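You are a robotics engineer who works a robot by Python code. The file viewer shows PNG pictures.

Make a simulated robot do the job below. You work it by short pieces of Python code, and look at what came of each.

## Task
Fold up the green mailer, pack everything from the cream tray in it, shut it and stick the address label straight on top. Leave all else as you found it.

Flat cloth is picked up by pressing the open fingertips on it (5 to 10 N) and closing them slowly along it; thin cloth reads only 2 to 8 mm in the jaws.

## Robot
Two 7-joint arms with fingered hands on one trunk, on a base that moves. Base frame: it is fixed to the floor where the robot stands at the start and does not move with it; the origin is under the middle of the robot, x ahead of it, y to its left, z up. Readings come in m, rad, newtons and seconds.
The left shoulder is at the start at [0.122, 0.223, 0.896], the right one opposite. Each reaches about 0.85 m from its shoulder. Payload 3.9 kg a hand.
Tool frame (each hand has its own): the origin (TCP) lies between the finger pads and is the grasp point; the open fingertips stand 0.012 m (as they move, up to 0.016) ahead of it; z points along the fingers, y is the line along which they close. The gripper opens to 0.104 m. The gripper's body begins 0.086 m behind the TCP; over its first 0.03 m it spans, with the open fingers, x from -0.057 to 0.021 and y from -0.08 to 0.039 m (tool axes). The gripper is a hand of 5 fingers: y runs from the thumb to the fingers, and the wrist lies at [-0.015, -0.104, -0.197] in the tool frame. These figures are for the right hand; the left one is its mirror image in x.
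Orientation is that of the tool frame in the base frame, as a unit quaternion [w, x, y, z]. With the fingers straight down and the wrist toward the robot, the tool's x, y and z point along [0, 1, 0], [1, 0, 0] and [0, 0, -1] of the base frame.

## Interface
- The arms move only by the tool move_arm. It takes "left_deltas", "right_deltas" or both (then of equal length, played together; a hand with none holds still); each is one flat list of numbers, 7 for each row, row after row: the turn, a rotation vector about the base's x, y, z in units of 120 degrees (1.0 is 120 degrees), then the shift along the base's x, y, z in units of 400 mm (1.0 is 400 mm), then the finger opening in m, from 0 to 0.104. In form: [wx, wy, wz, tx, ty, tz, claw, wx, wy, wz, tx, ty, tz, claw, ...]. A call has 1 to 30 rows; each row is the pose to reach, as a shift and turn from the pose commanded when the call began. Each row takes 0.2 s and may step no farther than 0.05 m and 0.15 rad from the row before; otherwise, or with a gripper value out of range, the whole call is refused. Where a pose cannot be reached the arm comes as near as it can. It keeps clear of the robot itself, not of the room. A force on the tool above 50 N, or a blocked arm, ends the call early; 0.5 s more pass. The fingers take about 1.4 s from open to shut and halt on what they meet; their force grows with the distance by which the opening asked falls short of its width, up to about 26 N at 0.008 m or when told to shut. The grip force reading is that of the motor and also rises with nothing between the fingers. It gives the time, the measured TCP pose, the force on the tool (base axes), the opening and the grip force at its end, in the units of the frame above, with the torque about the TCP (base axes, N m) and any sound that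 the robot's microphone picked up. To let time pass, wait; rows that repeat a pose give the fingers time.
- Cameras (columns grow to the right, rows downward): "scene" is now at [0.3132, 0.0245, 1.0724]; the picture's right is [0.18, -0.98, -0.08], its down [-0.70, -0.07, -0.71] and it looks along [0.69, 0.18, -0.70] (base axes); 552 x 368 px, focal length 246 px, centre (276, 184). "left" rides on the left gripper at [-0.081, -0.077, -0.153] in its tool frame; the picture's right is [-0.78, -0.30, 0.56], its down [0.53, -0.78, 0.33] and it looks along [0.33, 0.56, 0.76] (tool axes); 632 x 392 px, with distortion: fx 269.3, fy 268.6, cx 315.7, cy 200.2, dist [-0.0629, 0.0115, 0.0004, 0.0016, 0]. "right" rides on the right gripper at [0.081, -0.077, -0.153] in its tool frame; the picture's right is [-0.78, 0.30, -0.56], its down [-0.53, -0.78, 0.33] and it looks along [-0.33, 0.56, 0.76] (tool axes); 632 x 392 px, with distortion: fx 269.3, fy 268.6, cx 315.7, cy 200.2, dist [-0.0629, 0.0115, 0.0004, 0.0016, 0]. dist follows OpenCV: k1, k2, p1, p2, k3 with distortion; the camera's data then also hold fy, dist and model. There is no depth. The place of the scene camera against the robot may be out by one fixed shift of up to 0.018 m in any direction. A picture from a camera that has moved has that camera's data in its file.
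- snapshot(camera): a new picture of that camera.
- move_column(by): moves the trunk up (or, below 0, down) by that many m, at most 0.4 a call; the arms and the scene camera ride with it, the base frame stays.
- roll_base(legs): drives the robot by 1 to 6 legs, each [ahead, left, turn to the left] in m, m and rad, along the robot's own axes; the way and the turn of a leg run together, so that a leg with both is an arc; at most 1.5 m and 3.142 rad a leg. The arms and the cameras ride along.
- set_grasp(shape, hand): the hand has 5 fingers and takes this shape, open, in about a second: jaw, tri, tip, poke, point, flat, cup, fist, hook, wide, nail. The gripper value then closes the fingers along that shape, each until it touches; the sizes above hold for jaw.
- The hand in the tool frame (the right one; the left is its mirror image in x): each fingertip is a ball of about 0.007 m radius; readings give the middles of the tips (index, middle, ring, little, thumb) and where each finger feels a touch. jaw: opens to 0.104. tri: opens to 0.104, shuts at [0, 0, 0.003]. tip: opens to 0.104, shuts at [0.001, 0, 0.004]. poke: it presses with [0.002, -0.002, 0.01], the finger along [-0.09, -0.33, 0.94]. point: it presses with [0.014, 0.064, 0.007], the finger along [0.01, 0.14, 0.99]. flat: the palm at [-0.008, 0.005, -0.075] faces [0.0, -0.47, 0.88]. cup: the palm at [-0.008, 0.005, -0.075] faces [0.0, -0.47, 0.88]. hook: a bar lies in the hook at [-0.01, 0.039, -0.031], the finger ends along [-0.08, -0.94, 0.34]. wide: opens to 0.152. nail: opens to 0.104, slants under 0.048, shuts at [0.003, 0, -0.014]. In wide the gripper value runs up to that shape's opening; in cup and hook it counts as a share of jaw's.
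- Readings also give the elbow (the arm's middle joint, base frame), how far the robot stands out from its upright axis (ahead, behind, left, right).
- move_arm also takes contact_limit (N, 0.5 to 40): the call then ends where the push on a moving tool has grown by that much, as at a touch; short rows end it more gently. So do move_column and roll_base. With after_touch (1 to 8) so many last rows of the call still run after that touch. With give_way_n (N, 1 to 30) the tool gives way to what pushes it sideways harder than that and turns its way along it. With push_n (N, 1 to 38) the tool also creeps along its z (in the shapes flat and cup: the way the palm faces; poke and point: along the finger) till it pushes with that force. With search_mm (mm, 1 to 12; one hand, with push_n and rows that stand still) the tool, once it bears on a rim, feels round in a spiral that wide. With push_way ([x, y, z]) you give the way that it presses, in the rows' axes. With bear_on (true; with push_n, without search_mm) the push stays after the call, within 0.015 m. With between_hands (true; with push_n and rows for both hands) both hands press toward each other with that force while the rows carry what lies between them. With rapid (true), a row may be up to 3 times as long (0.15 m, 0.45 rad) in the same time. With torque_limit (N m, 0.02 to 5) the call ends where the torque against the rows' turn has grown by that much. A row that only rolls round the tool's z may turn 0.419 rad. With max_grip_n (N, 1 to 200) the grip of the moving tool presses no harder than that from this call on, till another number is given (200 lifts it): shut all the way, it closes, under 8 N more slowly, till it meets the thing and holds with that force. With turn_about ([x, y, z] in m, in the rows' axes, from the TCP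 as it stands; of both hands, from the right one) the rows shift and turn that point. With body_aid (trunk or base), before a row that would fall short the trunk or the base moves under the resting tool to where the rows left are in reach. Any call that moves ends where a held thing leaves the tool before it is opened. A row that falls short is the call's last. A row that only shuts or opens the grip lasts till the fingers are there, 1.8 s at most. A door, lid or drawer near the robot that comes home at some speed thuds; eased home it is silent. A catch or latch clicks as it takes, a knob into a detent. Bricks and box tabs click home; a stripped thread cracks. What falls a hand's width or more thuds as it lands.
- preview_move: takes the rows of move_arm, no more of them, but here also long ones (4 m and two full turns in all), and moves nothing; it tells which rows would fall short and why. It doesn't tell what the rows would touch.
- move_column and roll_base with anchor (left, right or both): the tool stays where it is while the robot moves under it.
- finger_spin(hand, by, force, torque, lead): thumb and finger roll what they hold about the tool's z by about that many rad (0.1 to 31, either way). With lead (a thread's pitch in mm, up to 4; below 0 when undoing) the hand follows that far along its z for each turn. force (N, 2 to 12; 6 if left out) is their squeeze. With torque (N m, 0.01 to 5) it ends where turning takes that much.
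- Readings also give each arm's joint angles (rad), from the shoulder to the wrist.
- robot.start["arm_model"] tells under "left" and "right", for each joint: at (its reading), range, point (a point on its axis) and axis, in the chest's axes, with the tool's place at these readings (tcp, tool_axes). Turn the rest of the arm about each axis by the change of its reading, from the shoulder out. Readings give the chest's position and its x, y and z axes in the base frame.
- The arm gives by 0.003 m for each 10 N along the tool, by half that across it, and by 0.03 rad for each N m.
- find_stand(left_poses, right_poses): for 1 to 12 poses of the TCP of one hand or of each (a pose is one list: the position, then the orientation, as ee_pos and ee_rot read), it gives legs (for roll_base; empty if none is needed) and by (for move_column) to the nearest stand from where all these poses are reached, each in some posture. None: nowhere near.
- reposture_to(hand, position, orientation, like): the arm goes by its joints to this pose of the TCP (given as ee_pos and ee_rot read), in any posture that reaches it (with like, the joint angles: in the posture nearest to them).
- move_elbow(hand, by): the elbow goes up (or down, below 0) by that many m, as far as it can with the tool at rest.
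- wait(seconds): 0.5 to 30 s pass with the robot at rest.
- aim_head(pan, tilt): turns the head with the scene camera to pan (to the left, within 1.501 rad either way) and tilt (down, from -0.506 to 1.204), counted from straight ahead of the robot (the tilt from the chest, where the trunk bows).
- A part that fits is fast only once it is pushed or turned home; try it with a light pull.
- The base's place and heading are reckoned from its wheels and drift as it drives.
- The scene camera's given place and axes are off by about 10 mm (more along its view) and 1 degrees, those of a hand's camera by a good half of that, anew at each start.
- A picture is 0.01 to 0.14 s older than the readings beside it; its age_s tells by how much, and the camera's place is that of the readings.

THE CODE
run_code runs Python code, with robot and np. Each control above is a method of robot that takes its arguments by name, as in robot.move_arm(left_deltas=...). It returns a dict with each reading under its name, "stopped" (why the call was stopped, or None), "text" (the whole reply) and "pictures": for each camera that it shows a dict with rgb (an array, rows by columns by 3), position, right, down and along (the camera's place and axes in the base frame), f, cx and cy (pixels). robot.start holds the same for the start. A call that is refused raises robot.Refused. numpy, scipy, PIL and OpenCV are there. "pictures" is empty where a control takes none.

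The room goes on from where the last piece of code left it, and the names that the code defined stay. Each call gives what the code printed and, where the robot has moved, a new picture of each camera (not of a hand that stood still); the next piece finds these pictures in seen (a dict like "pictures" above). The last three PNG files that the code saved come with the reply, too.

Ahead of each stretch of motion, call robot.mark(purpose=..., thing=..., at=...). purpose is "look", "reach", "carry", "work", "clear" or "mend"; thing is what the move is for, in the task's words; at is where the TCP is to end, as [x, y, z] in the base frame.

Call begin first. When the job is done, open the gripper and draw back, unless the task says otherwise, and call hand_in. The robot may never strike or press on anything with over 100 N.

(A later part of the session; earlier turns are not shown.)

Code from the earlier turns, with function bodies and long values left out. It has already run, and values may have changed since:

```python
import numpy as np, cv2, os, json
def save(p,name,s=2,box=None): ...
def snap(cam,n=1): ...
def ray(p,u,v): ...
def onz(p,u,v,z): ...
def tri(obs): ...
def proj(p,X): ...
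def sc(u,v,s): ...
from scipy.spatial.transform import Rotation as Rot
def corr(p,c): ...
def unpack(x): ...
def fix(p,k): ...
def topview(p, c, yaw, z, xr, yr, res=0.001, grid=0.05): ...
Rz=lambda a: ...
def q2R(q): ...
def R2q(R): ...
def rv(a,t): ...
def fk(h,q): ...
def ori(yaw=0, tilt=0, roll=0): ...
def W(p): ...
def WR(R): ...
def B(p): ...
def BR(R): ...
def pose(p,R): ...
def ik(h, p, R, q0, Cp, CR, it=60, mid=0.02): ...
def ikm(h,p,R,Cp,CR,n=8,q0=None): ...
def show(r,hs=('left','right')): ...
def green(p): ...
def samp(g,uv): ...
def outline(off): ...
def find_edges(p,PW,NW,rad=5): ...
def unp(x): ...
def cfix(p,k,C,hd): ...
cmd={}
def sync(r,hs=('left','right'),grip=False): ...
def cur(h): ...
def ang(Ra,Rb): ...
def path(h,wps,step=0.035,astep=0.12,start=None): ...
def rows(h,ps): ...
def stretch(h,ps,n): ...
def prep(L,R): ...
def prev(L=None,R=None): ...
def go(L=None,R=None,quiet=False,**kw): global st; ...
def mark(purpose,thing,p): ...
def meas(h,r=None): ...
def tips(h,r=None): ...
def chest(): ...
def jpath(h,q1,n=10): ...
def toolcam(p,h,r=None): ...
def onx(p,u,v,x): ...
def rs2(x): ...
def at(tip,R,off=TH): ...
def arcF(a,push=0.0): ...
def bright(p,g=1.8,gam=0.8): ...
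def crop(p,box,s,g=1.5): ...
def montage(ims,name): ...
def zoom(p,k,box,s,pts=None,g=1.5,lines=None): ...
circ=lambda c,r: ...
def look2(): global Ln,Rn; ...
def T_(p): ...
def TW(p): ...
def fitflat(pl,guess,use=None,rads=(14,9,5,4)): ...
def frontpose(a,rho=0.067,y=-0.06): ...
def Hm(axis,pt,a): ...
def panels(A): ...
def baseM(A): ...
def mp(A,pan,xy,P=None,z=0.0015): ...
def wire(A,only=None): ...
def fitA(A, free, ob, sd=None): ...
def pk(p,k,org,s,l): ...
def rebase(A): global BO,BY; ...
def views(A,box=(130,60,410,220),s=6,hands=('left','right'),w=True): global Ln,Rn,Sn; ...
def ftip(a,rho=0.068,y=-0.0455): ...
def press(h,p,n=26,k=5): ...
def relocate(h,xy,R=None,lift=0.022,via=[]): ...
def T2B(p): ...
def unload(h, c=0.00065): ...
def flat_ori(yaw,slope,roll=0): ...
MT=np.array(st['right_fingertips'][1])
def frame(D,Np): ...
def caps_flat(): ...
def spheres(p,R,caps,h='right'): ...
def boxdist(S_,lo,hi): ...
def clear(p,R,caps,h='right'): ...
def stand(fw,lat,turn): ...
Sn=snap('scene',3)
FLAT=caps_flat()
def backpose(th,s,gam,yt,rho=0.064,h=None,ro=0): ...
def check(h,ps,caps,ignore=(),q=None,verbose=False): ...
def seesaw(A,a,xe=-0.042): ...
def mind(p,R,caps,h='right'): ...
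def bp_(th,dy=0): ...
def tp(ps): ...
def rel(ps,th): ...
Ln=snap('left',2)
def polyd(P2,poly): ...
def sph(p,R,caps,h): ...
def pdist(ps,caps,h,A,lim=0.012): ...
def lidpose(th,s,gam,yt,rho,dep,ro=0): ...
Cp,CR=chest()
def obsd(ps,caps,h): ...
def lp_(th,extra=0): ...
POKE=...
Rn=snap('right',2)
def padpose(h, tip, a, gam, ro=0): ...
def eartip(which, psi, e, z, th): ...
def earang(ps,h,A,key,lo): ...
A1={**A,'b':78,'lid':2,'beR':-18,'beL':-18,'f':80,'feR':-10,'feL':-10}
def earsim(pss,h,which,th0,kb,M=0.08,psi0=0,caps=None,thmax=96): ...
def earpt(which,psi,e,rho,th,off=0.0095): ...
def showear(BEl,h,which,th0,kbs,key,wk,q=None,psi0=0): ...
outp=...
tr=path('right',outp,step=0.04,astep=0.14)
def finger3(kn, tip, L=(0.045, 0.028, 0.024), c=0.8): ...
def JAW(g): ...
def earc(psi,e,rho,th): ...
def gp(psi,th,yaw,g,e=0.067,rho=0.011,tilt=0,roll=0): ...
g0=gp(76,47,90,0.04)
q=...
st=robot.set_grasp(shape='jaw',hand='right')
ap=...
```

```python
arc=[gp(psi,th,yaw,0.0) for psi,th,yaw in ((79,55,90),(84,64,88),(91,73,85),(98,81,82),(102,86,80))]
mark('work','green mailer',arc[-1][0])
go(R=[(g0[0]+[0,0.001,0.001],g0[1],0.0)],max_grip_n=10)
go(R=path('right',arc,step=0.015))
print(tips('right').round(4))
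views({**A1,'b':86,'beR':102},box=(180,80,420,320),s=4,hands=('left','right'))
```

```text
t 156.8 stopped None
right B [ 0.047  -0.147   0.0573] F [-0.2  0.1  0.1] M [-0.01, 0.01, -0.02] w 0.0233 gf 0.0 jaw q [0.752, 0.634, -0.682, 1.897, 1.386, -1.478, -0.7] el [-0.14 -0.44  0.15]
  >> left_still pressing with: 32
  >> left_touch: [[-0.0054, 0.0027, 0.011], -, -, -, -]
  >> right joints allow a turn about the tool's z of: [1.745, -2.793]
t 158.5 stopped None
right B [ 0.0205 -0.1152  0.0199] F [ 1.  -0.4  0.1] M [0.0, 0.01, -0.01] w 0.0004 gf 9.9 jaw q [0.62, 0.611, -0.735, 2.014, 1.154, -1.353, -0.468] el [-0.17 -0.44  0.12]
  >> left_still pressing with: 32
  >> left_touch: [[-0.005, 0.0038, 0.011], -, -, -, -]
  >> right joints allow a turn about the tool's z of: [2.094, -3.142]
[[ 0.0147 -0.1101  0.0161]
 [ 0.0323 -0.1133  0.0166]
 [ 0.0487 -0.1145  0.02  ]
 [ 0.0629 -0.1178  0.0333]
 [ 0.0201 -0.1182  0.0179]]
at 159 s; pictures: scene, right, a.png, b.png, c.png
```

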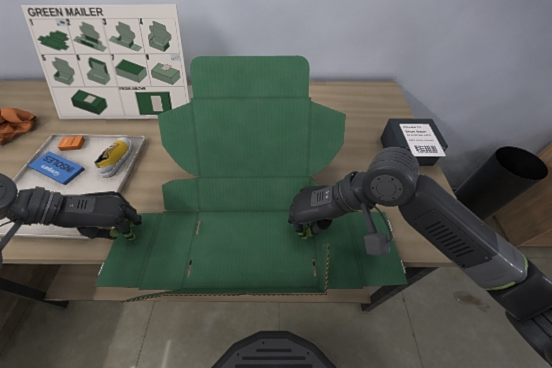

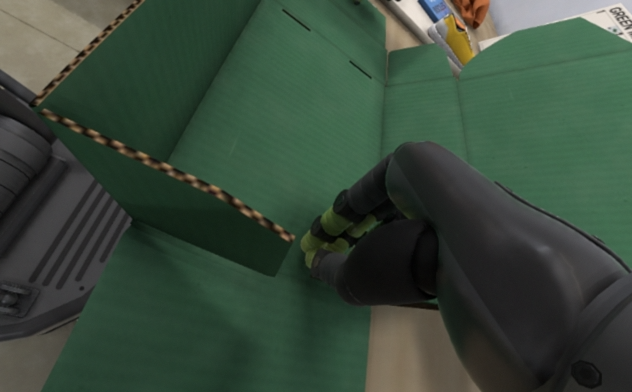

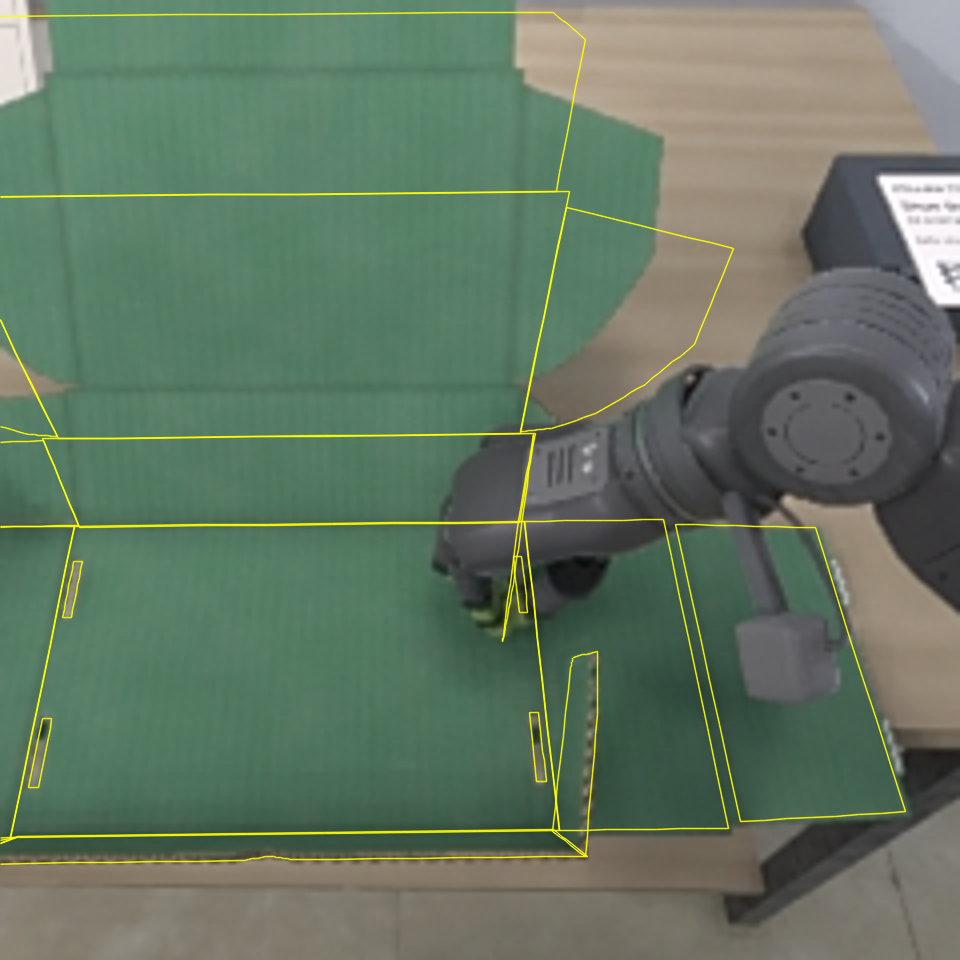

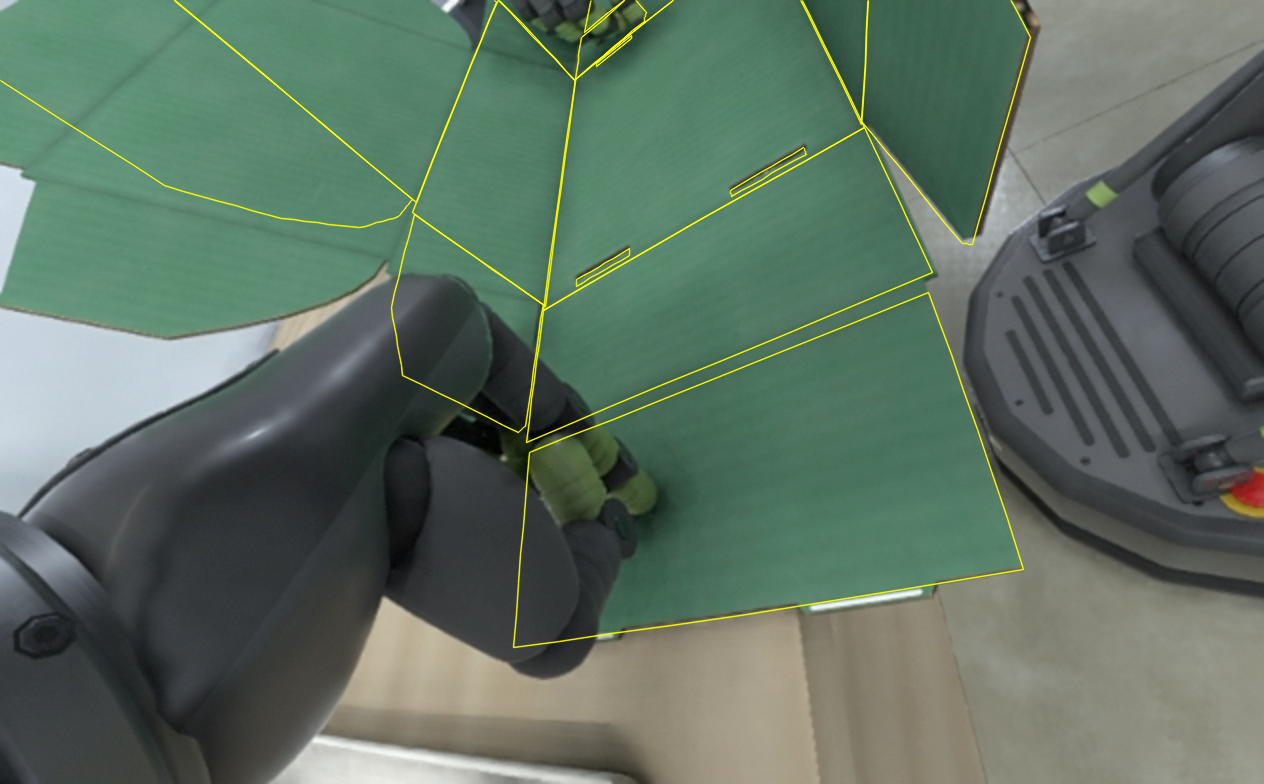

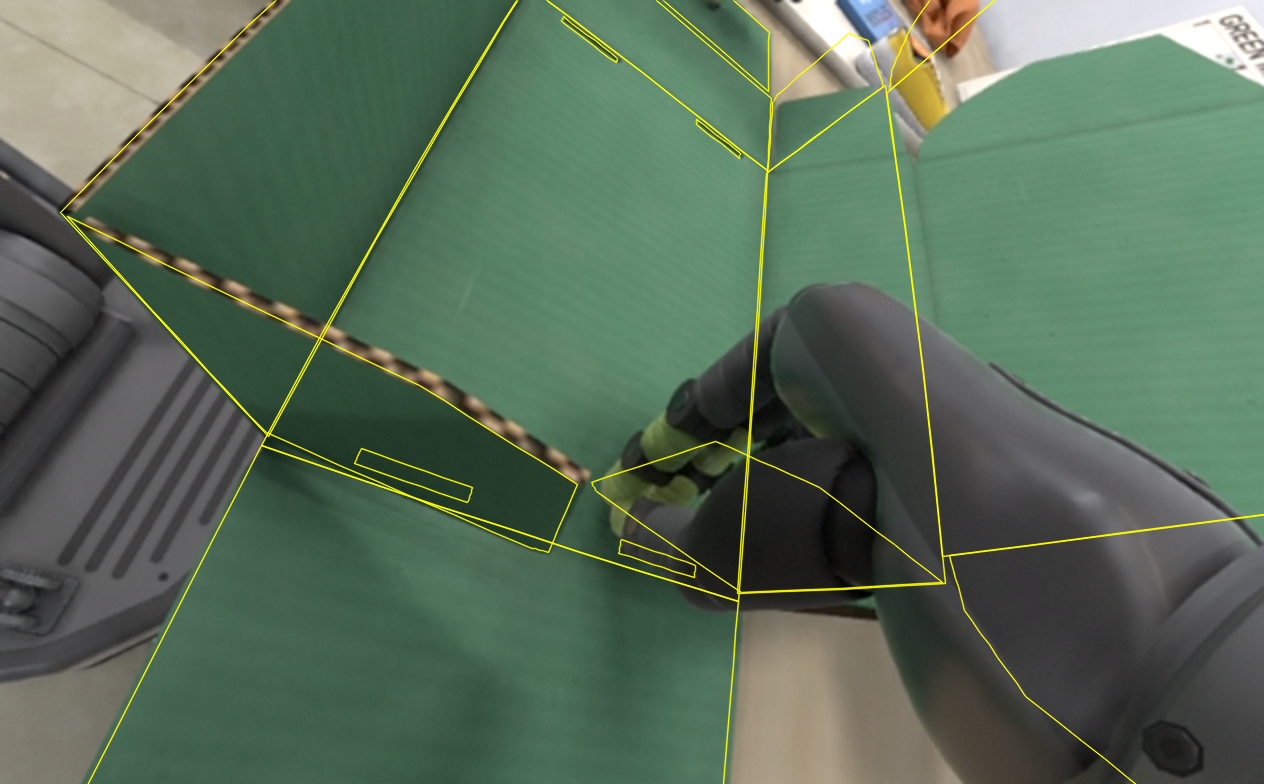

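```python
ob=pk(Sn,'scene',(180,80),4,[(663,138,'wR',(0.306,-0.1955)),(656,250,'wR',(0.243,-0.1955))])+pk(Ln,'left',(0,0),2,[(170,338,'wL',(0.243,0.1955))])+pk(Rn,'right',(0,0),2,[(918,160,'b',(0.169,0.13)),(1160,35,'wL',(0.306,0.1955))])
A2=fitA({**A1,'b':54},['b','lid'],ob)
print(pdist(cur('right'),JAW(0),'right',{**A2,'beR':76}))
zoom(Sn,'scene',(280,170,360,250),10,None,1.6,wire({**A2,'beR':76})).save('a.png')
zoom(Rn,'right',(280,180,520,360),5,None,2.0,wire({**A2,'beR':76})).save('b.png')
zoom(Ln,'left',(200,0,360,80),7,None,1.8,wire({**A2,'beR':76})).save('c.png')
```

```text
{'b': 51.908, 'lid': 5.5007} res [-0.8 -0.1 -1.7  1.9  0.7  3.  -5.7 -2.6 -1.6 -2.1]
{'base': (8.0, 2.9, '+'), 'beR': (2.5, 13.6, '+'), 'sR': (10.3, 12.9, '+')}
at 159 s; pictures: a.png, b.png, c.png
```

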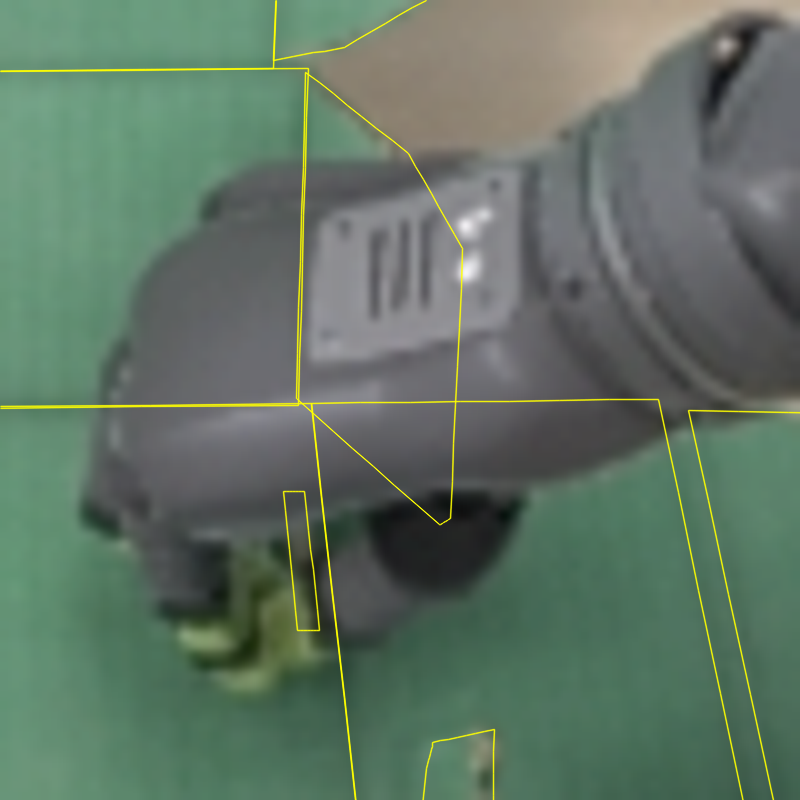

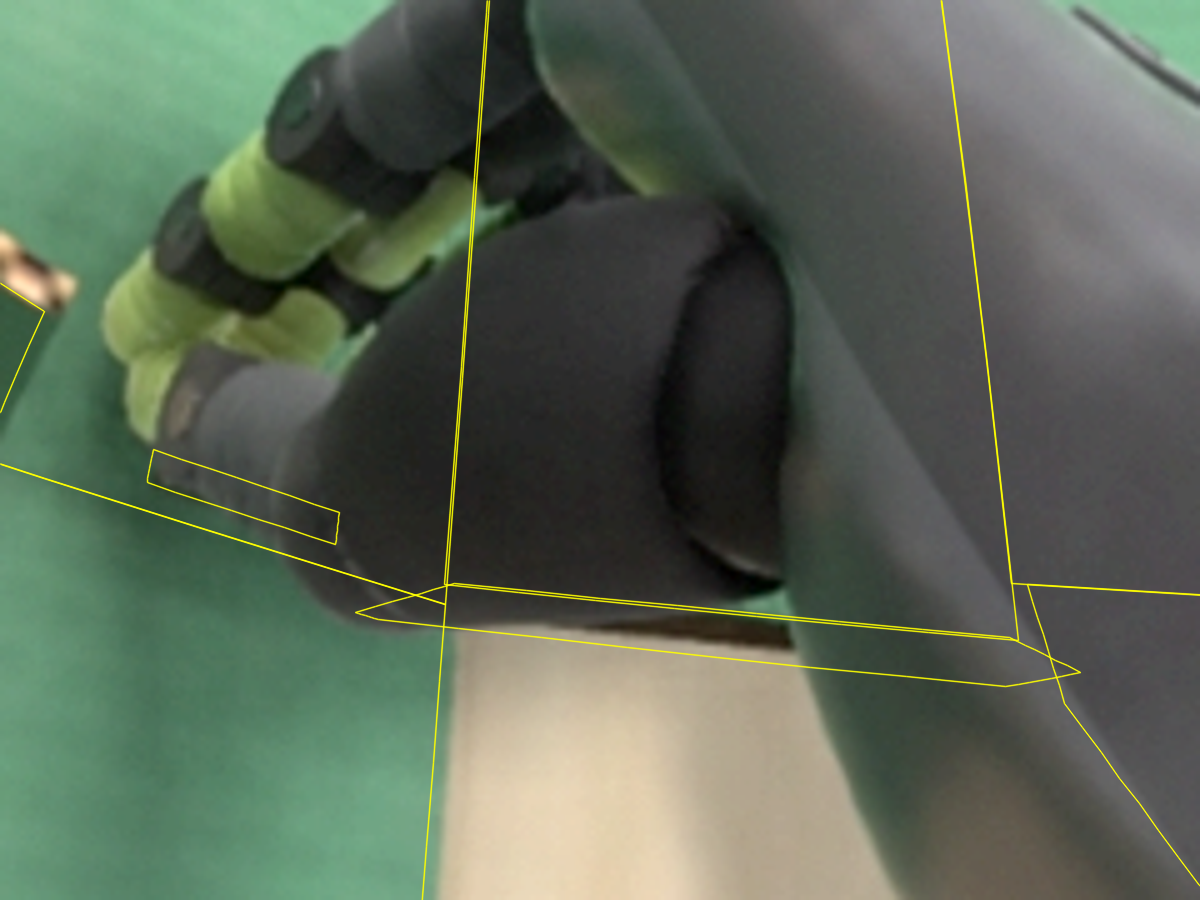

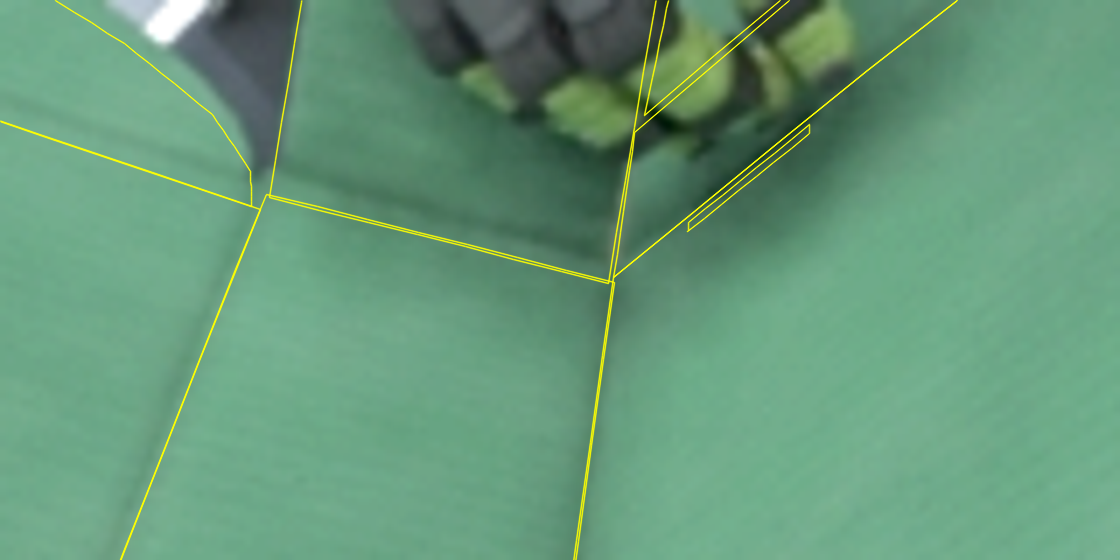

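```python
A1.update(b=52,lid=5.5,beR=80)
g1=gp(81,52,88,0.045,e=0.066,rho=0.013)
rp=path('right',[([0.013,-0.128,0.03],ori(84,0),0.03),([0.015,-0.141,0.042],ori(87,0),0.045),(None,None,None),g1],step=0.015)
for ps in rp: print(ps[0].round(3),ps[2],pdist(ps,JAW(ps[2]),'right',A1))
mark('mend','green mailer',g1[0])
go(R=rp,quiet=True)
go(R=[(g1[0],g1[1],0.0)],max_grip_n=10)
print(tips('right').round(4))
```

```text
[ 0.018 -0.122  0.025] 0.015 {'beR': (5.5, 13.9, '-')}
[ 0.013 -0.128  0.03 ] 0.03 {}
[ 0.014 -0.134  0.036] 0.0375 {}
[ 0.015 -0.141  0.042] 0.045 {'beR': (10.1, 9.0, '+')}
[ 0.015 -0.141  0.042] 0.045 {'beR': (10.1, 9.0, '+')}
[ 0.025 -0.141  0.046] 0.045 {'beR': (11.4, 9.0, '+')}
[ 0.034 -0.141  0.051] 0.045 {}
[ 0.044 -0.14   0.055] 0.045 {}
t 162.9 stopped None
right B [ 0.0418 -0.142   0.0562] F [-1.3  1.   0.7] M [-0.03, -0.04, 0.18] w 0.002 gf 9.8 jaw q [0.738, 0.637, -0.689, 1.927, 1.36, -1.454, -0.644] el [-0.14 -0.45  0.15]
  >> left_mean force: [-8.63, 4.54, 31.16]
  >> left_still pressing with: 32
  >> left_touch: [[-0.0055, 0.0035, 0.0114], -, -, -, -]
  >> right_mean force: [0.05, 0.11, 0.15]
  >> right_touch: [-, -, [-0.0296, 0.0029, 0.001], [-0.0428, 0.0034, -0.0106], [0.0015, -0.0068, 0.0024]]
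  >> right joints allow a turn about the tool's z of: [1.745, -2.793]
[[ 0.0357 -0.139   0.0531]
 [ 0.0528 -0.1356  0.053 ]
 [ 0.0705 -0.135   0.0554]
 [ 0.0841 -0.1343  0.0685]
 [ 0.0416 -0.1547  0.0539]]
at 163 s; pictures: scene, right
```

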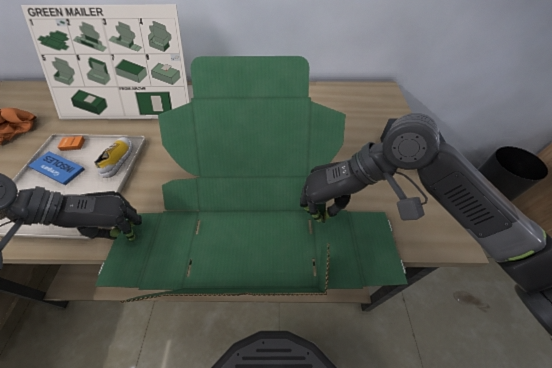

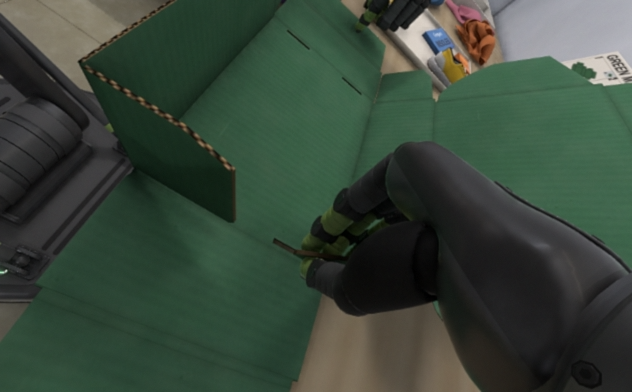

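```python
arc=[gp(psi,th,yaw,0.0,e=0.066,rho=0.013) for psi,th,yaw in ((86,60,88),(91,68,87),(96,76,85),(100,83,82),(102,87,80))]
mark('work','green mailer',arc[-1][0])
go(R=path('right',arc,step=0.015))
print(tips('right').round(4))
views({**A1,'b':86,'beR':102},box=(180,80,420,320),s=4,hands=('left','right'))
```

```text
t 164.5 stopped None
right B [ 0.0229 -0.1175  0.0231] F [-1.3  0.1  1.5] M [0.03, -0.06, 0.02] w 0.0015 gf 9.7 jaw q [0.634, 0.62, -0.733, 2.011, 1.173, -1.358, -0.468] el [-0.17 -0.44  0.12]
  >> left_still pressing with: 32
  >> left_touch: [[-0.005, 0.0047, 0.0112], -, -, -, -]
  >> right_touch: [[0.0059, -0.0022, 0.0036], [-0.0109, -0.0014, 0.003], [-0.0275, -0.0002, -0.0004], -, [0.0011, -0.0045, 0.0018]]
  >> right joints allow a turn about the tool's z of: [2.094, -3.142]
[[ 0.0175 -0.1138  0.0189]
 [ 0.0344 -0.1143  0.0203]
 [ 0.0501 -0.117   0.0232]
 [ 0.0656 -0.1167  0.036 ]
 [ 0.0209 -0.1281  0.0215]]
at 165 s; pictures: scene, right, a.png, b.png, c.png
```

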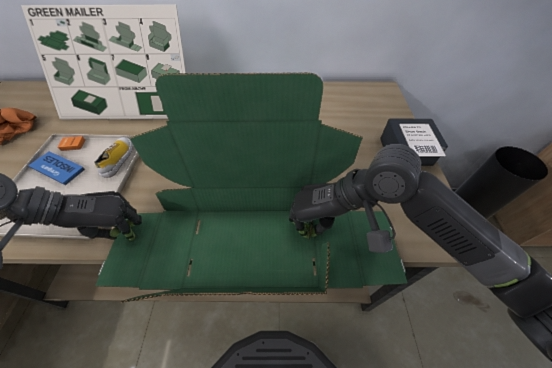

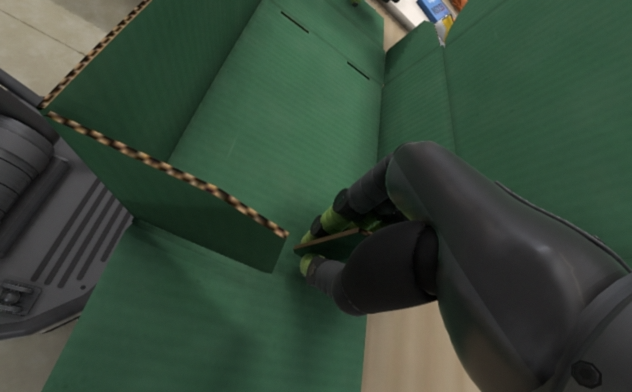

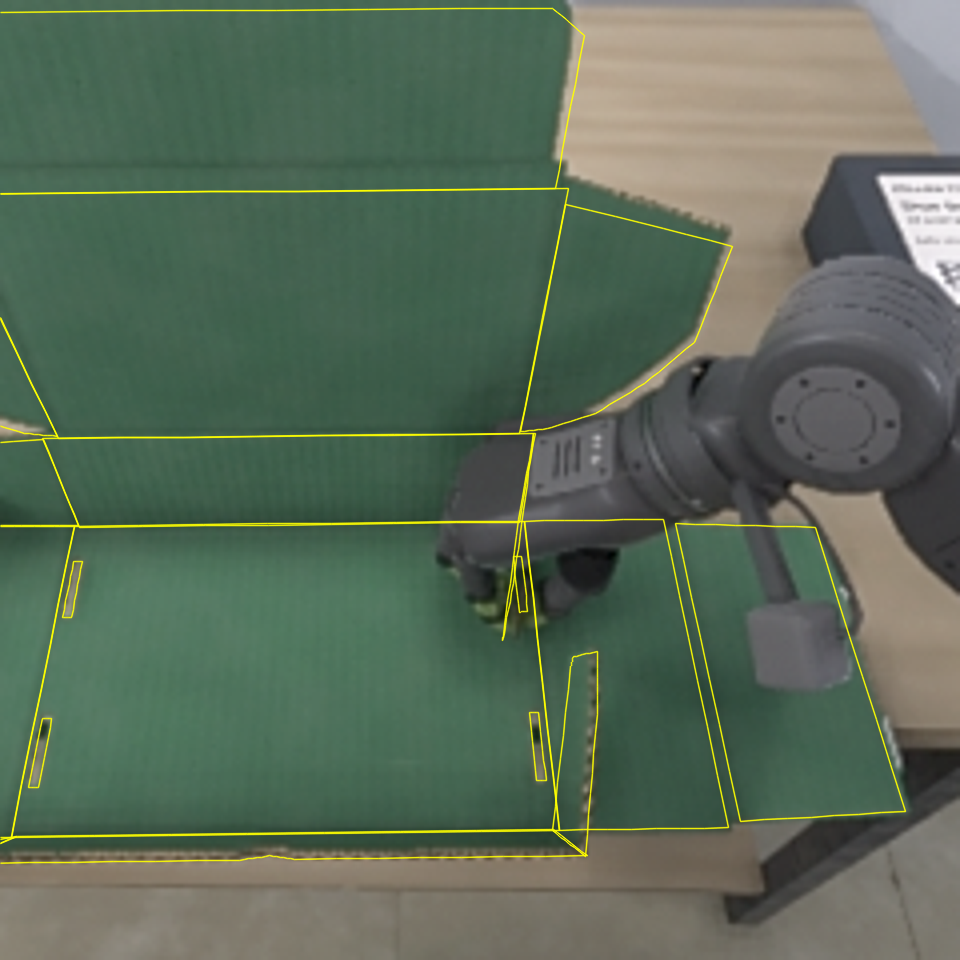

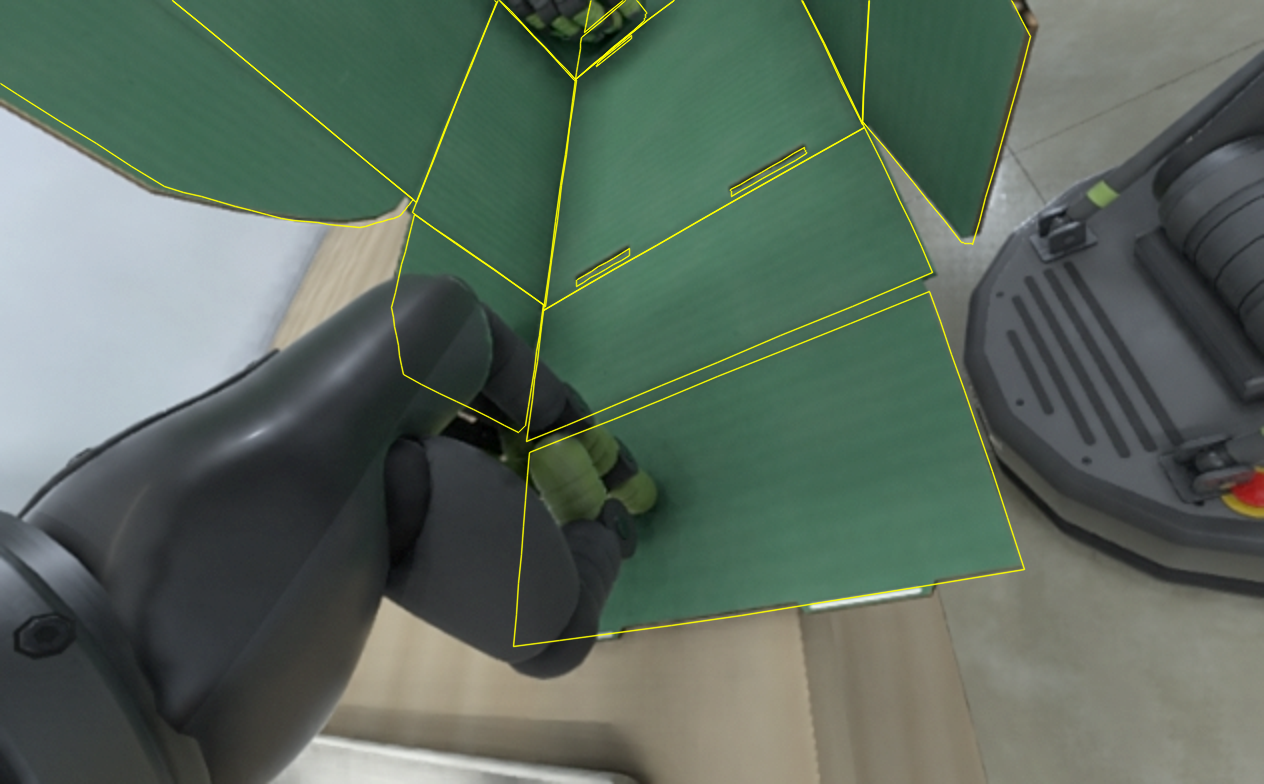

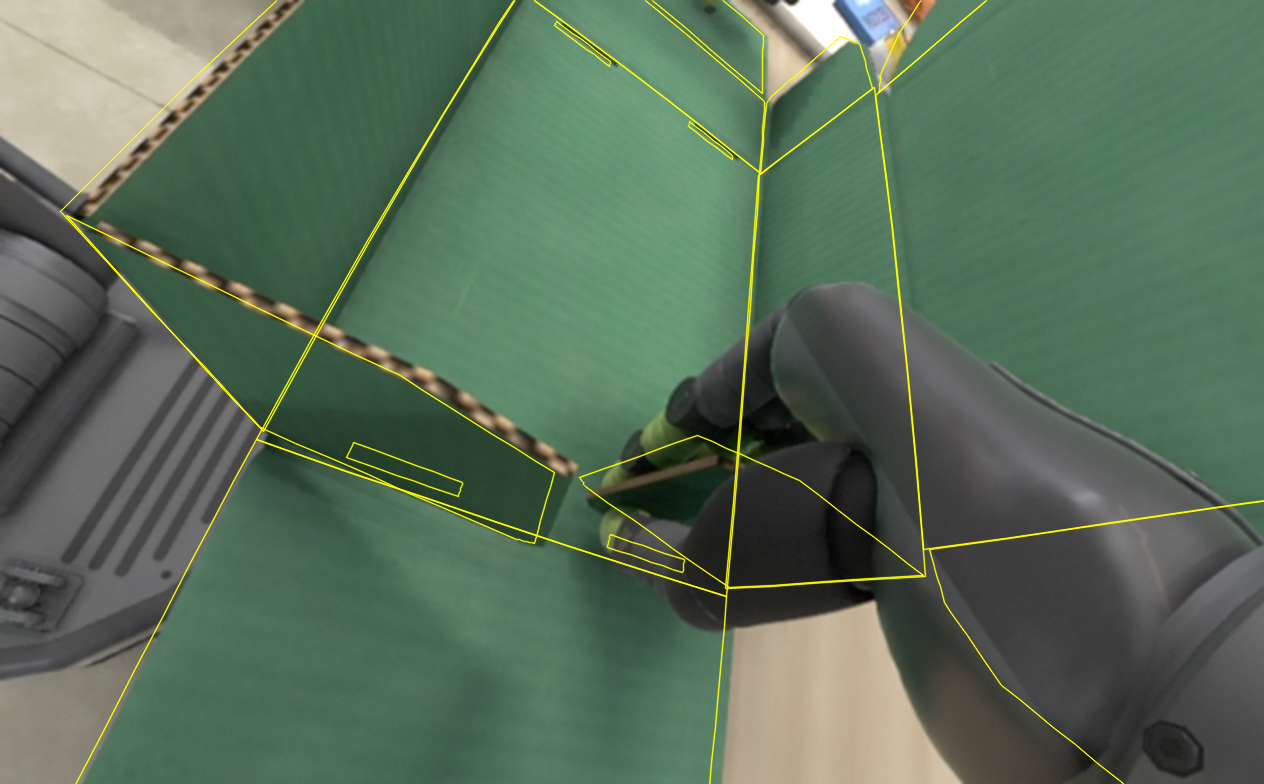

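```python
p,R,g=cur('right')
tgt=p+[0.0005,0.006,-0.009]
mark('work','green mailer',tgt)
go(R=path('right',[(tgt,None,None,0.006)]+[(None,None,None)]*5),push_n=28,bear_on=True,push_way=[0,0,-1])
print(tips('right').round(4))
views({**A1,'b':90,'beR':104,'lid':4},box=(180,80,420,320),s=4,hands=('left','right'))
```

```text
t 166.4 stopped None
right B [ 0.0236 -0.1132  0.013 ] F [-5.5 -7.9 28.5] M [-0.33, 0.01, 0.0] w 0.001 gf 10.0 jaw q [0.628, 0.6, -0.752, 1.981, 1.15, -1.34, -0.482] el [-0.16 -0.43  0.12]
  >> left_mean force: [-7.12, 5.49, 31.9]
  >> left_still pressing with: 32
  >> left_touch: [[-0.006, 0.0044, 0.011], -, -, -, -]
  >> right_mean force: [-2.08, -9.07, 27.25]
  >> right_still pressing with: 28
  >> right_touch: [[0.0058, -0.001, 0.0056], -, -, -, [0.0028, -0.0121, 0.0084]]
  >> right joints allow a turn about the tool's z of: [2.094, -3.142]
[[ 0.0191 -0.1107  0.0091]
 [ 0.0345 -0.1122  0.011 ]
 [ 0.0513 -0.1137  0.0133]
 [ 0.0662 -0.1125  0.0261]
 [ 0.0197 -0.1238  0.0095]]
at 166 s; pictures: scene, right, a.png, b.png, c.png
```

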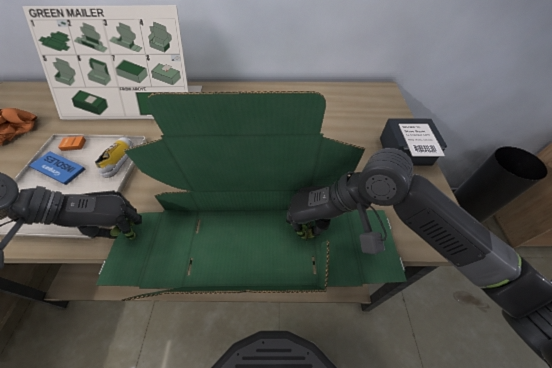

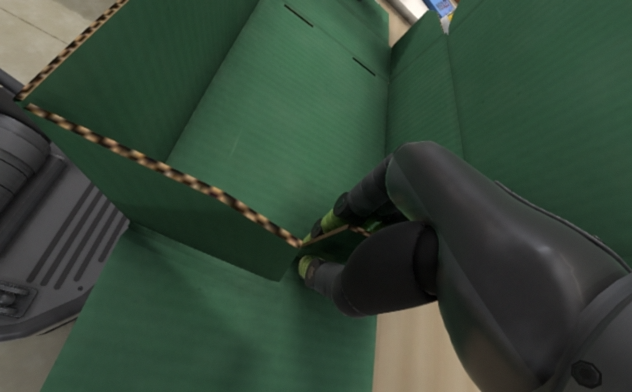

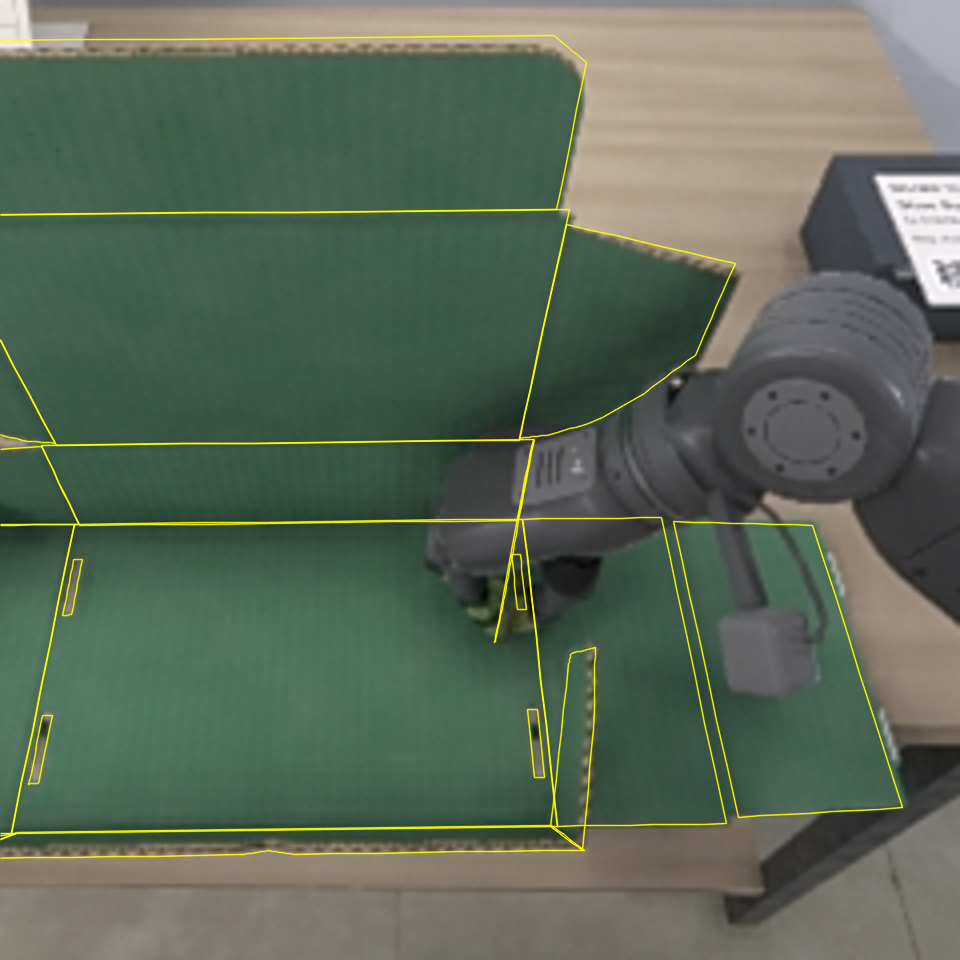

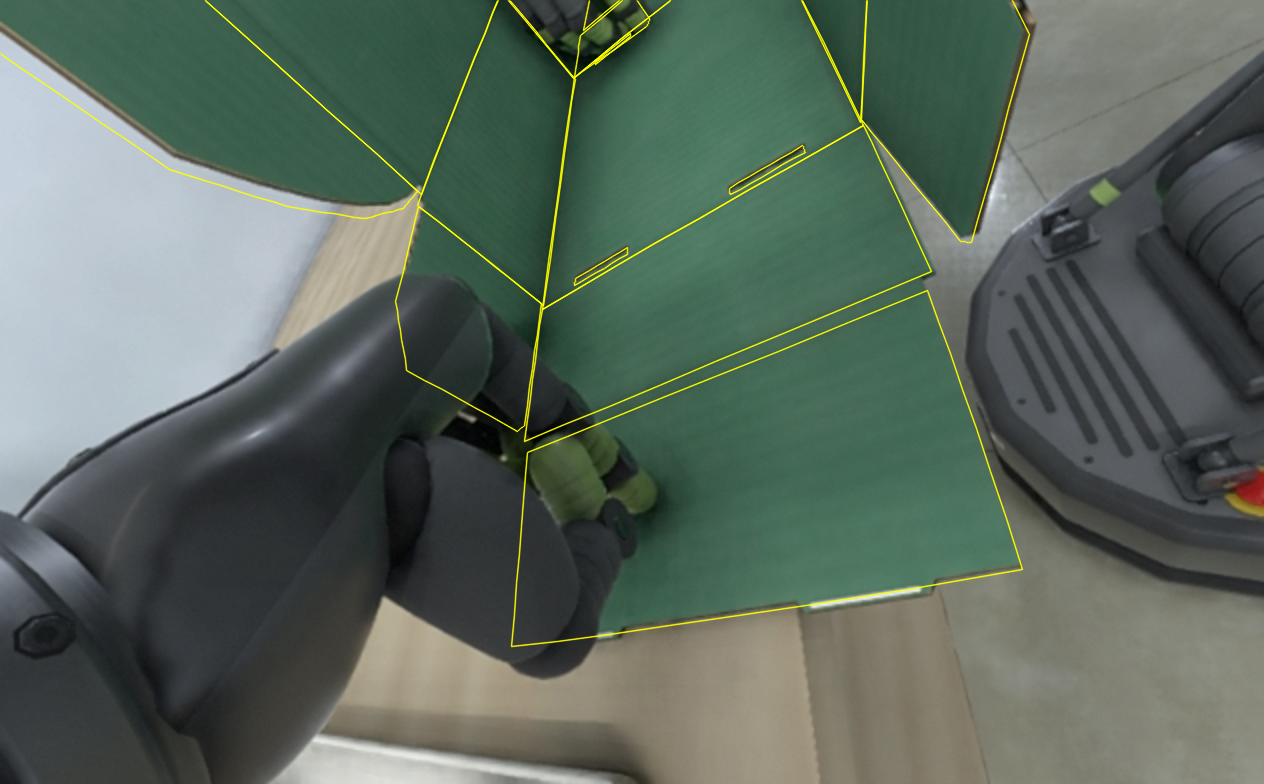

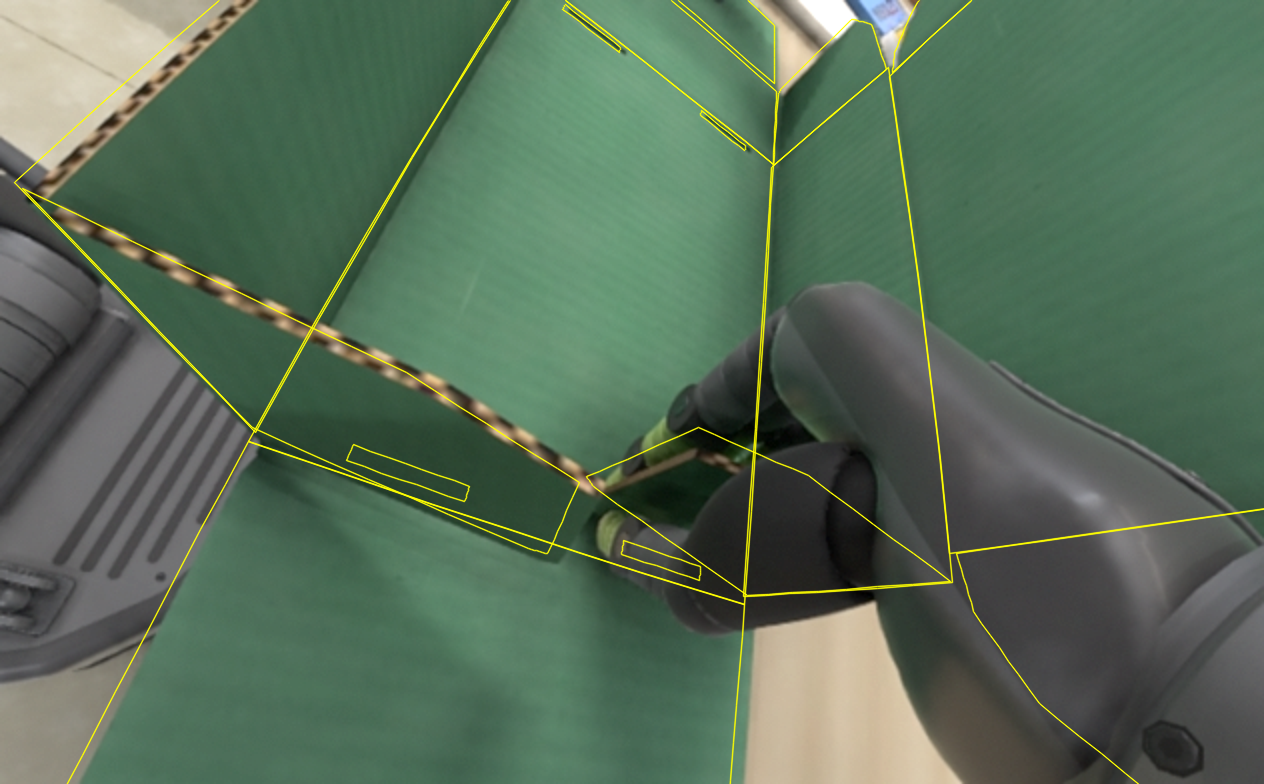

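```python
A1.update(b=90,lid=4.5,beR=100,f=70,feR=80,feL=-9,beL=0)
def mt(ps,h): return (ps[0]+ps[1]@(MT*([-1,1,1] if h=='left' else 1))).round(3)
BL=[([0.112,-0.188,0.044],8,26,-14),([0.090,-0.190,0.044],6,26,-14),([0.066,-0.184,0.044],6,26,-14),([0.044,-0.168,0.044],6,26,-12),([0.030,-0.144,0.044],8,26,-10),([0.027,-0.116,0.044],11,26,-6),([0.036,-0.091,0.044],14,25,-3),([0.052,-0.076,0.044],17,24,0),([0.066,-0.071,0.044],19,24,2)]
pre=padpose('left',[0.112,-0.236,0.066],10,26,-14)
Cp,CR=chest();q=np.array(st['left_joint angles'])
p0,R0_,_=meas('left')+(0,)
lift=path('left',[(p0+[0,0.002,0.022],None,0.104,0.025),(0.5*(p0+pre[0])+[-0.012,0,0.035],Rot.from_rotvec(0.35*Rot.from_matrix(pre[1]@R0_.T).as_rotvec()).as_matrix()@R0_,None),pre],step=0.035,astep=0.145,start=(p0,R0_,0.104))
for ps in lift:
    q,e,er,mg,el=ik('left',W(ps[0]),WR(ps[1]),q,Cp,CR,30);print(ps[0].round(3),round(e,3),round(mg,2),q.round(1),obsd(ps,POKE,'left'),pdist(ps,POKE,'left',A1))
print(obsd(pre,FLAT,'left'),pdist(pre,FLAT,'left',A1),obsd(pre,JAW(0.104),'left'),pdist(pre,JAW(0.104),'left',A1))
bl=[padpose('left',*b) for b in BL]
for ps,o in zip(bl,earsim(bl,'left',1,90,1.0,thmax=90)):
    q,e,er,mg,el=ik('left',W(ps[0]),WR(ps[1]),q,Cp,CR,30);print(mt(ps,'left'),round(e,3),round(mg,2),q.round(1),obsd(ps,FLAT,'left'),o and (o[1],o[2] and tuple(map(float,o[2]))),{k:v for k,v in pdist(ps,FLAT,'left',{**A1,'beL':o[1]}).items() if k!='beL'})
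FL=[([-0.137,-0.190,0.044],0,26,28),([-0.110,-0.189,0.044],0,26,28),([-0.082,-0.183,0.044],0,26,27),([-0.060,-0.168,0.044],0,26,23),([-0.046,-0.146,0.044],0,26,18),([-0.042,-0.122,0.045],0,25,14),([-0.048,-0.100,0.046],-2,24,8),([-0.059,-0.084,0.047],-4,22,4),([-0.071,-0.075,0.048],-5,20,2)]
fl,q=showear(FL,'left',-1,76,(0.0037,0.008),'feL','f',q,psi0=-9)
```

```text
[0.02  0.266 0.032] 0.0 0.69 [ 0.6  1.4 -0.9  1.8  2.1 -0.9 -1.2] {'table': (20.9, 0.0)} {}
[0.02  0.268 0.046] 0.0 0.73 [ 0.5  1.3 -0.7  1.8  2.  -1.1 -1.1] {} {}
[0.019 0.27  0.061] 0.0 0.77 [ 0.5  1.2 -0.5  1.7  2.  -1.2 -0.9] {} {}
[0.019 0.272 0.075] 0.0 0.63 [ 0.5  1.2 -0.5  1.7  2.  -1.4 -0.8] {} {}
[0.018 0.274 0.089] 0.0 0.54 [ 0.6  1.1 -0.4  1.6  2.  -1.5 -0.7] {} {}
[0.018 0.276 0.104] 0.0 0.46 [ 0.6  1.1 -0.5  1.6  2.  -1.5 -0.6] {} {}
[0.02  0.277 0.106] 0.0 0.41 [ 0.7  1.1 -0.5  1.5  2.1 -1.6 -0.5] {} {}
[0.022 0.278 0.109] 0.0 0.36 [ 0.7  1.1 -0.6  1.4  2.1 -1.6 -0.4] {} {}
[0.025 0.279 0.111] 0.0 0.32 [ 0.8  1.  -0.6  1.3  2.1 -1.7 -0.4] {} {}
[0.027 0.281 0.114] 0.0 0.27 [ 0.8  1.  -0.7  1.3  2.1 -1.7 -0.3] {} {}
[0.029 0.282 0.116] 0.0 0.23 [ 0.8  1.  -0.7  1.2  2.2 -1.8 -0.2] {} {}
[0.032 0.283 0.119] 0.0 0.18 [ 0.8  1.  -0.7  1.1  2.2 -1.8 -0.1] {'shoes': (25.9, 4.0)} {}
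[0.034 0.285 0.122] 0.0 0.14 [ 0.8  0.9 -0.7  1.1  2.2 -1.9 -0. ] {'shoes': (18.7, 4.0)} {}
[0.037 0.286 0.124] 0.0 0.11 [ 0.8  0.9 -0.7  1.   2.2 -1.9  0.1] {'shoes': (12.1, 4.1)} {}
[0.039 0.287 0.127] 0.0 0.08 [ 0.8  0.9 -0.6  1.   2.2 -1.9  0.2] {'shoes': (6.3, 4.1)} {}
{'shoes': (8.3, 6.1)} {} {'shoes': (6.5, 17.0)} {}
[0.112 0.188 0.044] 0.0 0.15 [ 0.8  0.8 -0.6  1.   2.2 -1.9  0.2] {'table': (11.8, 3.9), 'shoes': (11.1, 6.8)} (0, None) {}
[0.09  0.19  0.044] 0.0 0.14 [ 0.7  0.9 -0.6  1.1  2.2 -1.9  0.2] {'table': (11.8, 3.9), 'shoes': (10.1, 6.8)} (np.float64(11.0), (2.9, 0.075, 0.027)) {'iL': (10.3, 3.9, '+')}
[0.066 0.184 0.044] 0.0 0.19 [ 0.6  0.9 -0.6  1.2  2.2 -1.8  0.2] {'table': (11.8, 3.9), 'shoes': (13.1, 6.8)} (np.float64(31.0), (0.9, 0.057, 0.068)) {'iL': (10.3, 3.9, '+')}
[0.044 0.168 0.044] 0.0 0.25 [ 0.5  0.9 -0.5  1.4  2.2 -1.8  0.3] {'table': (11.5, 3.9), 'shoes': (21.7, 7.0)} (np.float64(59.0), (0.9, 0.057, 0.068)) {'sL': (10.1, 3.9, '+'), 'iL': (10.8, 3.9, '+')}
[0.03  0.144 0.044] 0.0 0.34 [ 0.4  0.9 -0.4  1.5  2.2 -1.7  0.3] {'table': (11.3, 3.9), 'shoes': (27.0, 8.0)} (np.float64(87.0), (0.9, 0.059, 0.068)) {'sL': (9.8, 3.9, '+')}
[0.027 0.116 0.044] 0.0 0.43 [ 0.3  0.9 -0.3  1.7  2.1 -1.6  0.3] {'table': (11.0, 3.9)} (np.float64(112.0), (0.9, 0.064, 0.068)) {'sL': (9.5, 3.9, '+')}
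[0.036 0.091 0.044] 0.0 0.5 [ 0.3  0.8 -0.3  1.7  2.1 -1.5  0.4] {'table': (10.0, 3.9)} (np.float64(136.0), (1.9, 0.064, 0.043)) {'base': (9.4, 3.9, '+'), 'sL': (8.5, 3.9, '+')}
[0.052 0.076 0.044] 0.0 0.54 [ 0.3  0.8 -0.3  1.7  2.  -1.5  0.4] {'table': (9.1, 3.9)} (np.float64(156.0), (1.9, 0.064, 0.043)) {'base': (7.6, 3.9, '+'), 'sL': (10.2, 3.9, '+')}
[0.066 0.071 0.044] 0.0 0.56 [ 0.3  0.8 -0.3  1.7  2.  -1.4  0.4] {'table': (9.1, 3.9)} (np.float64(169.0), (1.9, 0.062, 0.043)) {'base': (7.6, 3.9, '+'), 'b': (12.0, 1.9, '+')}
[-0.137  0.19   0.044] 0.0 0.42 [-0.5  1.2  0.2  2.   2.1 -1.6 -0.5] {} (76, -9, None) (76, -9, None) {}
[-0.11   0.189  0.044] 0.0 0.47 [-0.3  1.3 -0.   1.9  2.2 -1.5 -0.5] {} (86, -1, (2.8, 0.08, 0.032)) (81, 1, (2.8, 0.084, 0.035)) {}
[-0.082  0.183  0.044] 0.0 0.44 [ 0.   1.3 -0.3  1.8  2.2 -1.6 -0.5] {} (87, 21, (2.9, 0.07, 0.027)) (79, 24, (2.9, 0.071, 0.025)) {}
[-0.06   0.168  0.044] 0.0 0.42 [ 0.2  1.2 -0.4  1.8  2.2 -1.6 -0.4] {'table': (18.7, 3.9)} (90, 47, (1.9, 0.046, 0.043)) (81, 52, (1.9, 0.05, 0.038)) {}
[-0.046  0.146  0.044] 0.0 0.42 [ 0.3  1.1 -0.5  1.8  2.2 -1.6 -0.2] {'table': (13.4, 3.9)} (81, 82, (1.9, 0.049, 0.036)) (76, 83, (1.9, 0.052, 0.032)) {}
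[-0.042  0.122  0.045] 0.0 0.43 [ 0.4  1.1 -0.5  1.8  2.2 -1.6 -0.1] {'table': (12.5, 3.9)} (72, 108, (0.9, 0.053, 0.053)) (72, 108, (0.9, 0.053, 0.053)) {}
[-0.048  0.1    0.046] 0.0 0.42 [ 0.4  1.  -0.6  1.8  2.2 -1.6 -0. ] {'table': (14.3, 3.9)} (70, 129, (1.9, 0.059, 0.029)) (73, 130, (0.9, 0.056, 0.057)) {}
[-0.059  0.084  0.047] 0.0 0.41 [ 0.4  1.  -0.6  1.8  2.2 -1.6  0. ] {'table': (21.3, 3.9)} (67, 145, (1.9, 0.063, 0.031)) (71, 147, (1.9, 0.061, 0.034)) {'base': (9.0, 3.9, '+'), 'sL': (9.1, 3.9, '+')}
[-0.071  0.075  0.048] 0.0 0.41 [ 0.3  1.  -0.5  1.8  2.2 -1.6  0. ] {} (66, 157, (1.9, 0.064, 0.036)) (70, 159, (1.9, 0.063, 0.039)) {'base': (8.3, 3.9, '+')}
at 166 s; pictures: none, as the robot has not moved
```

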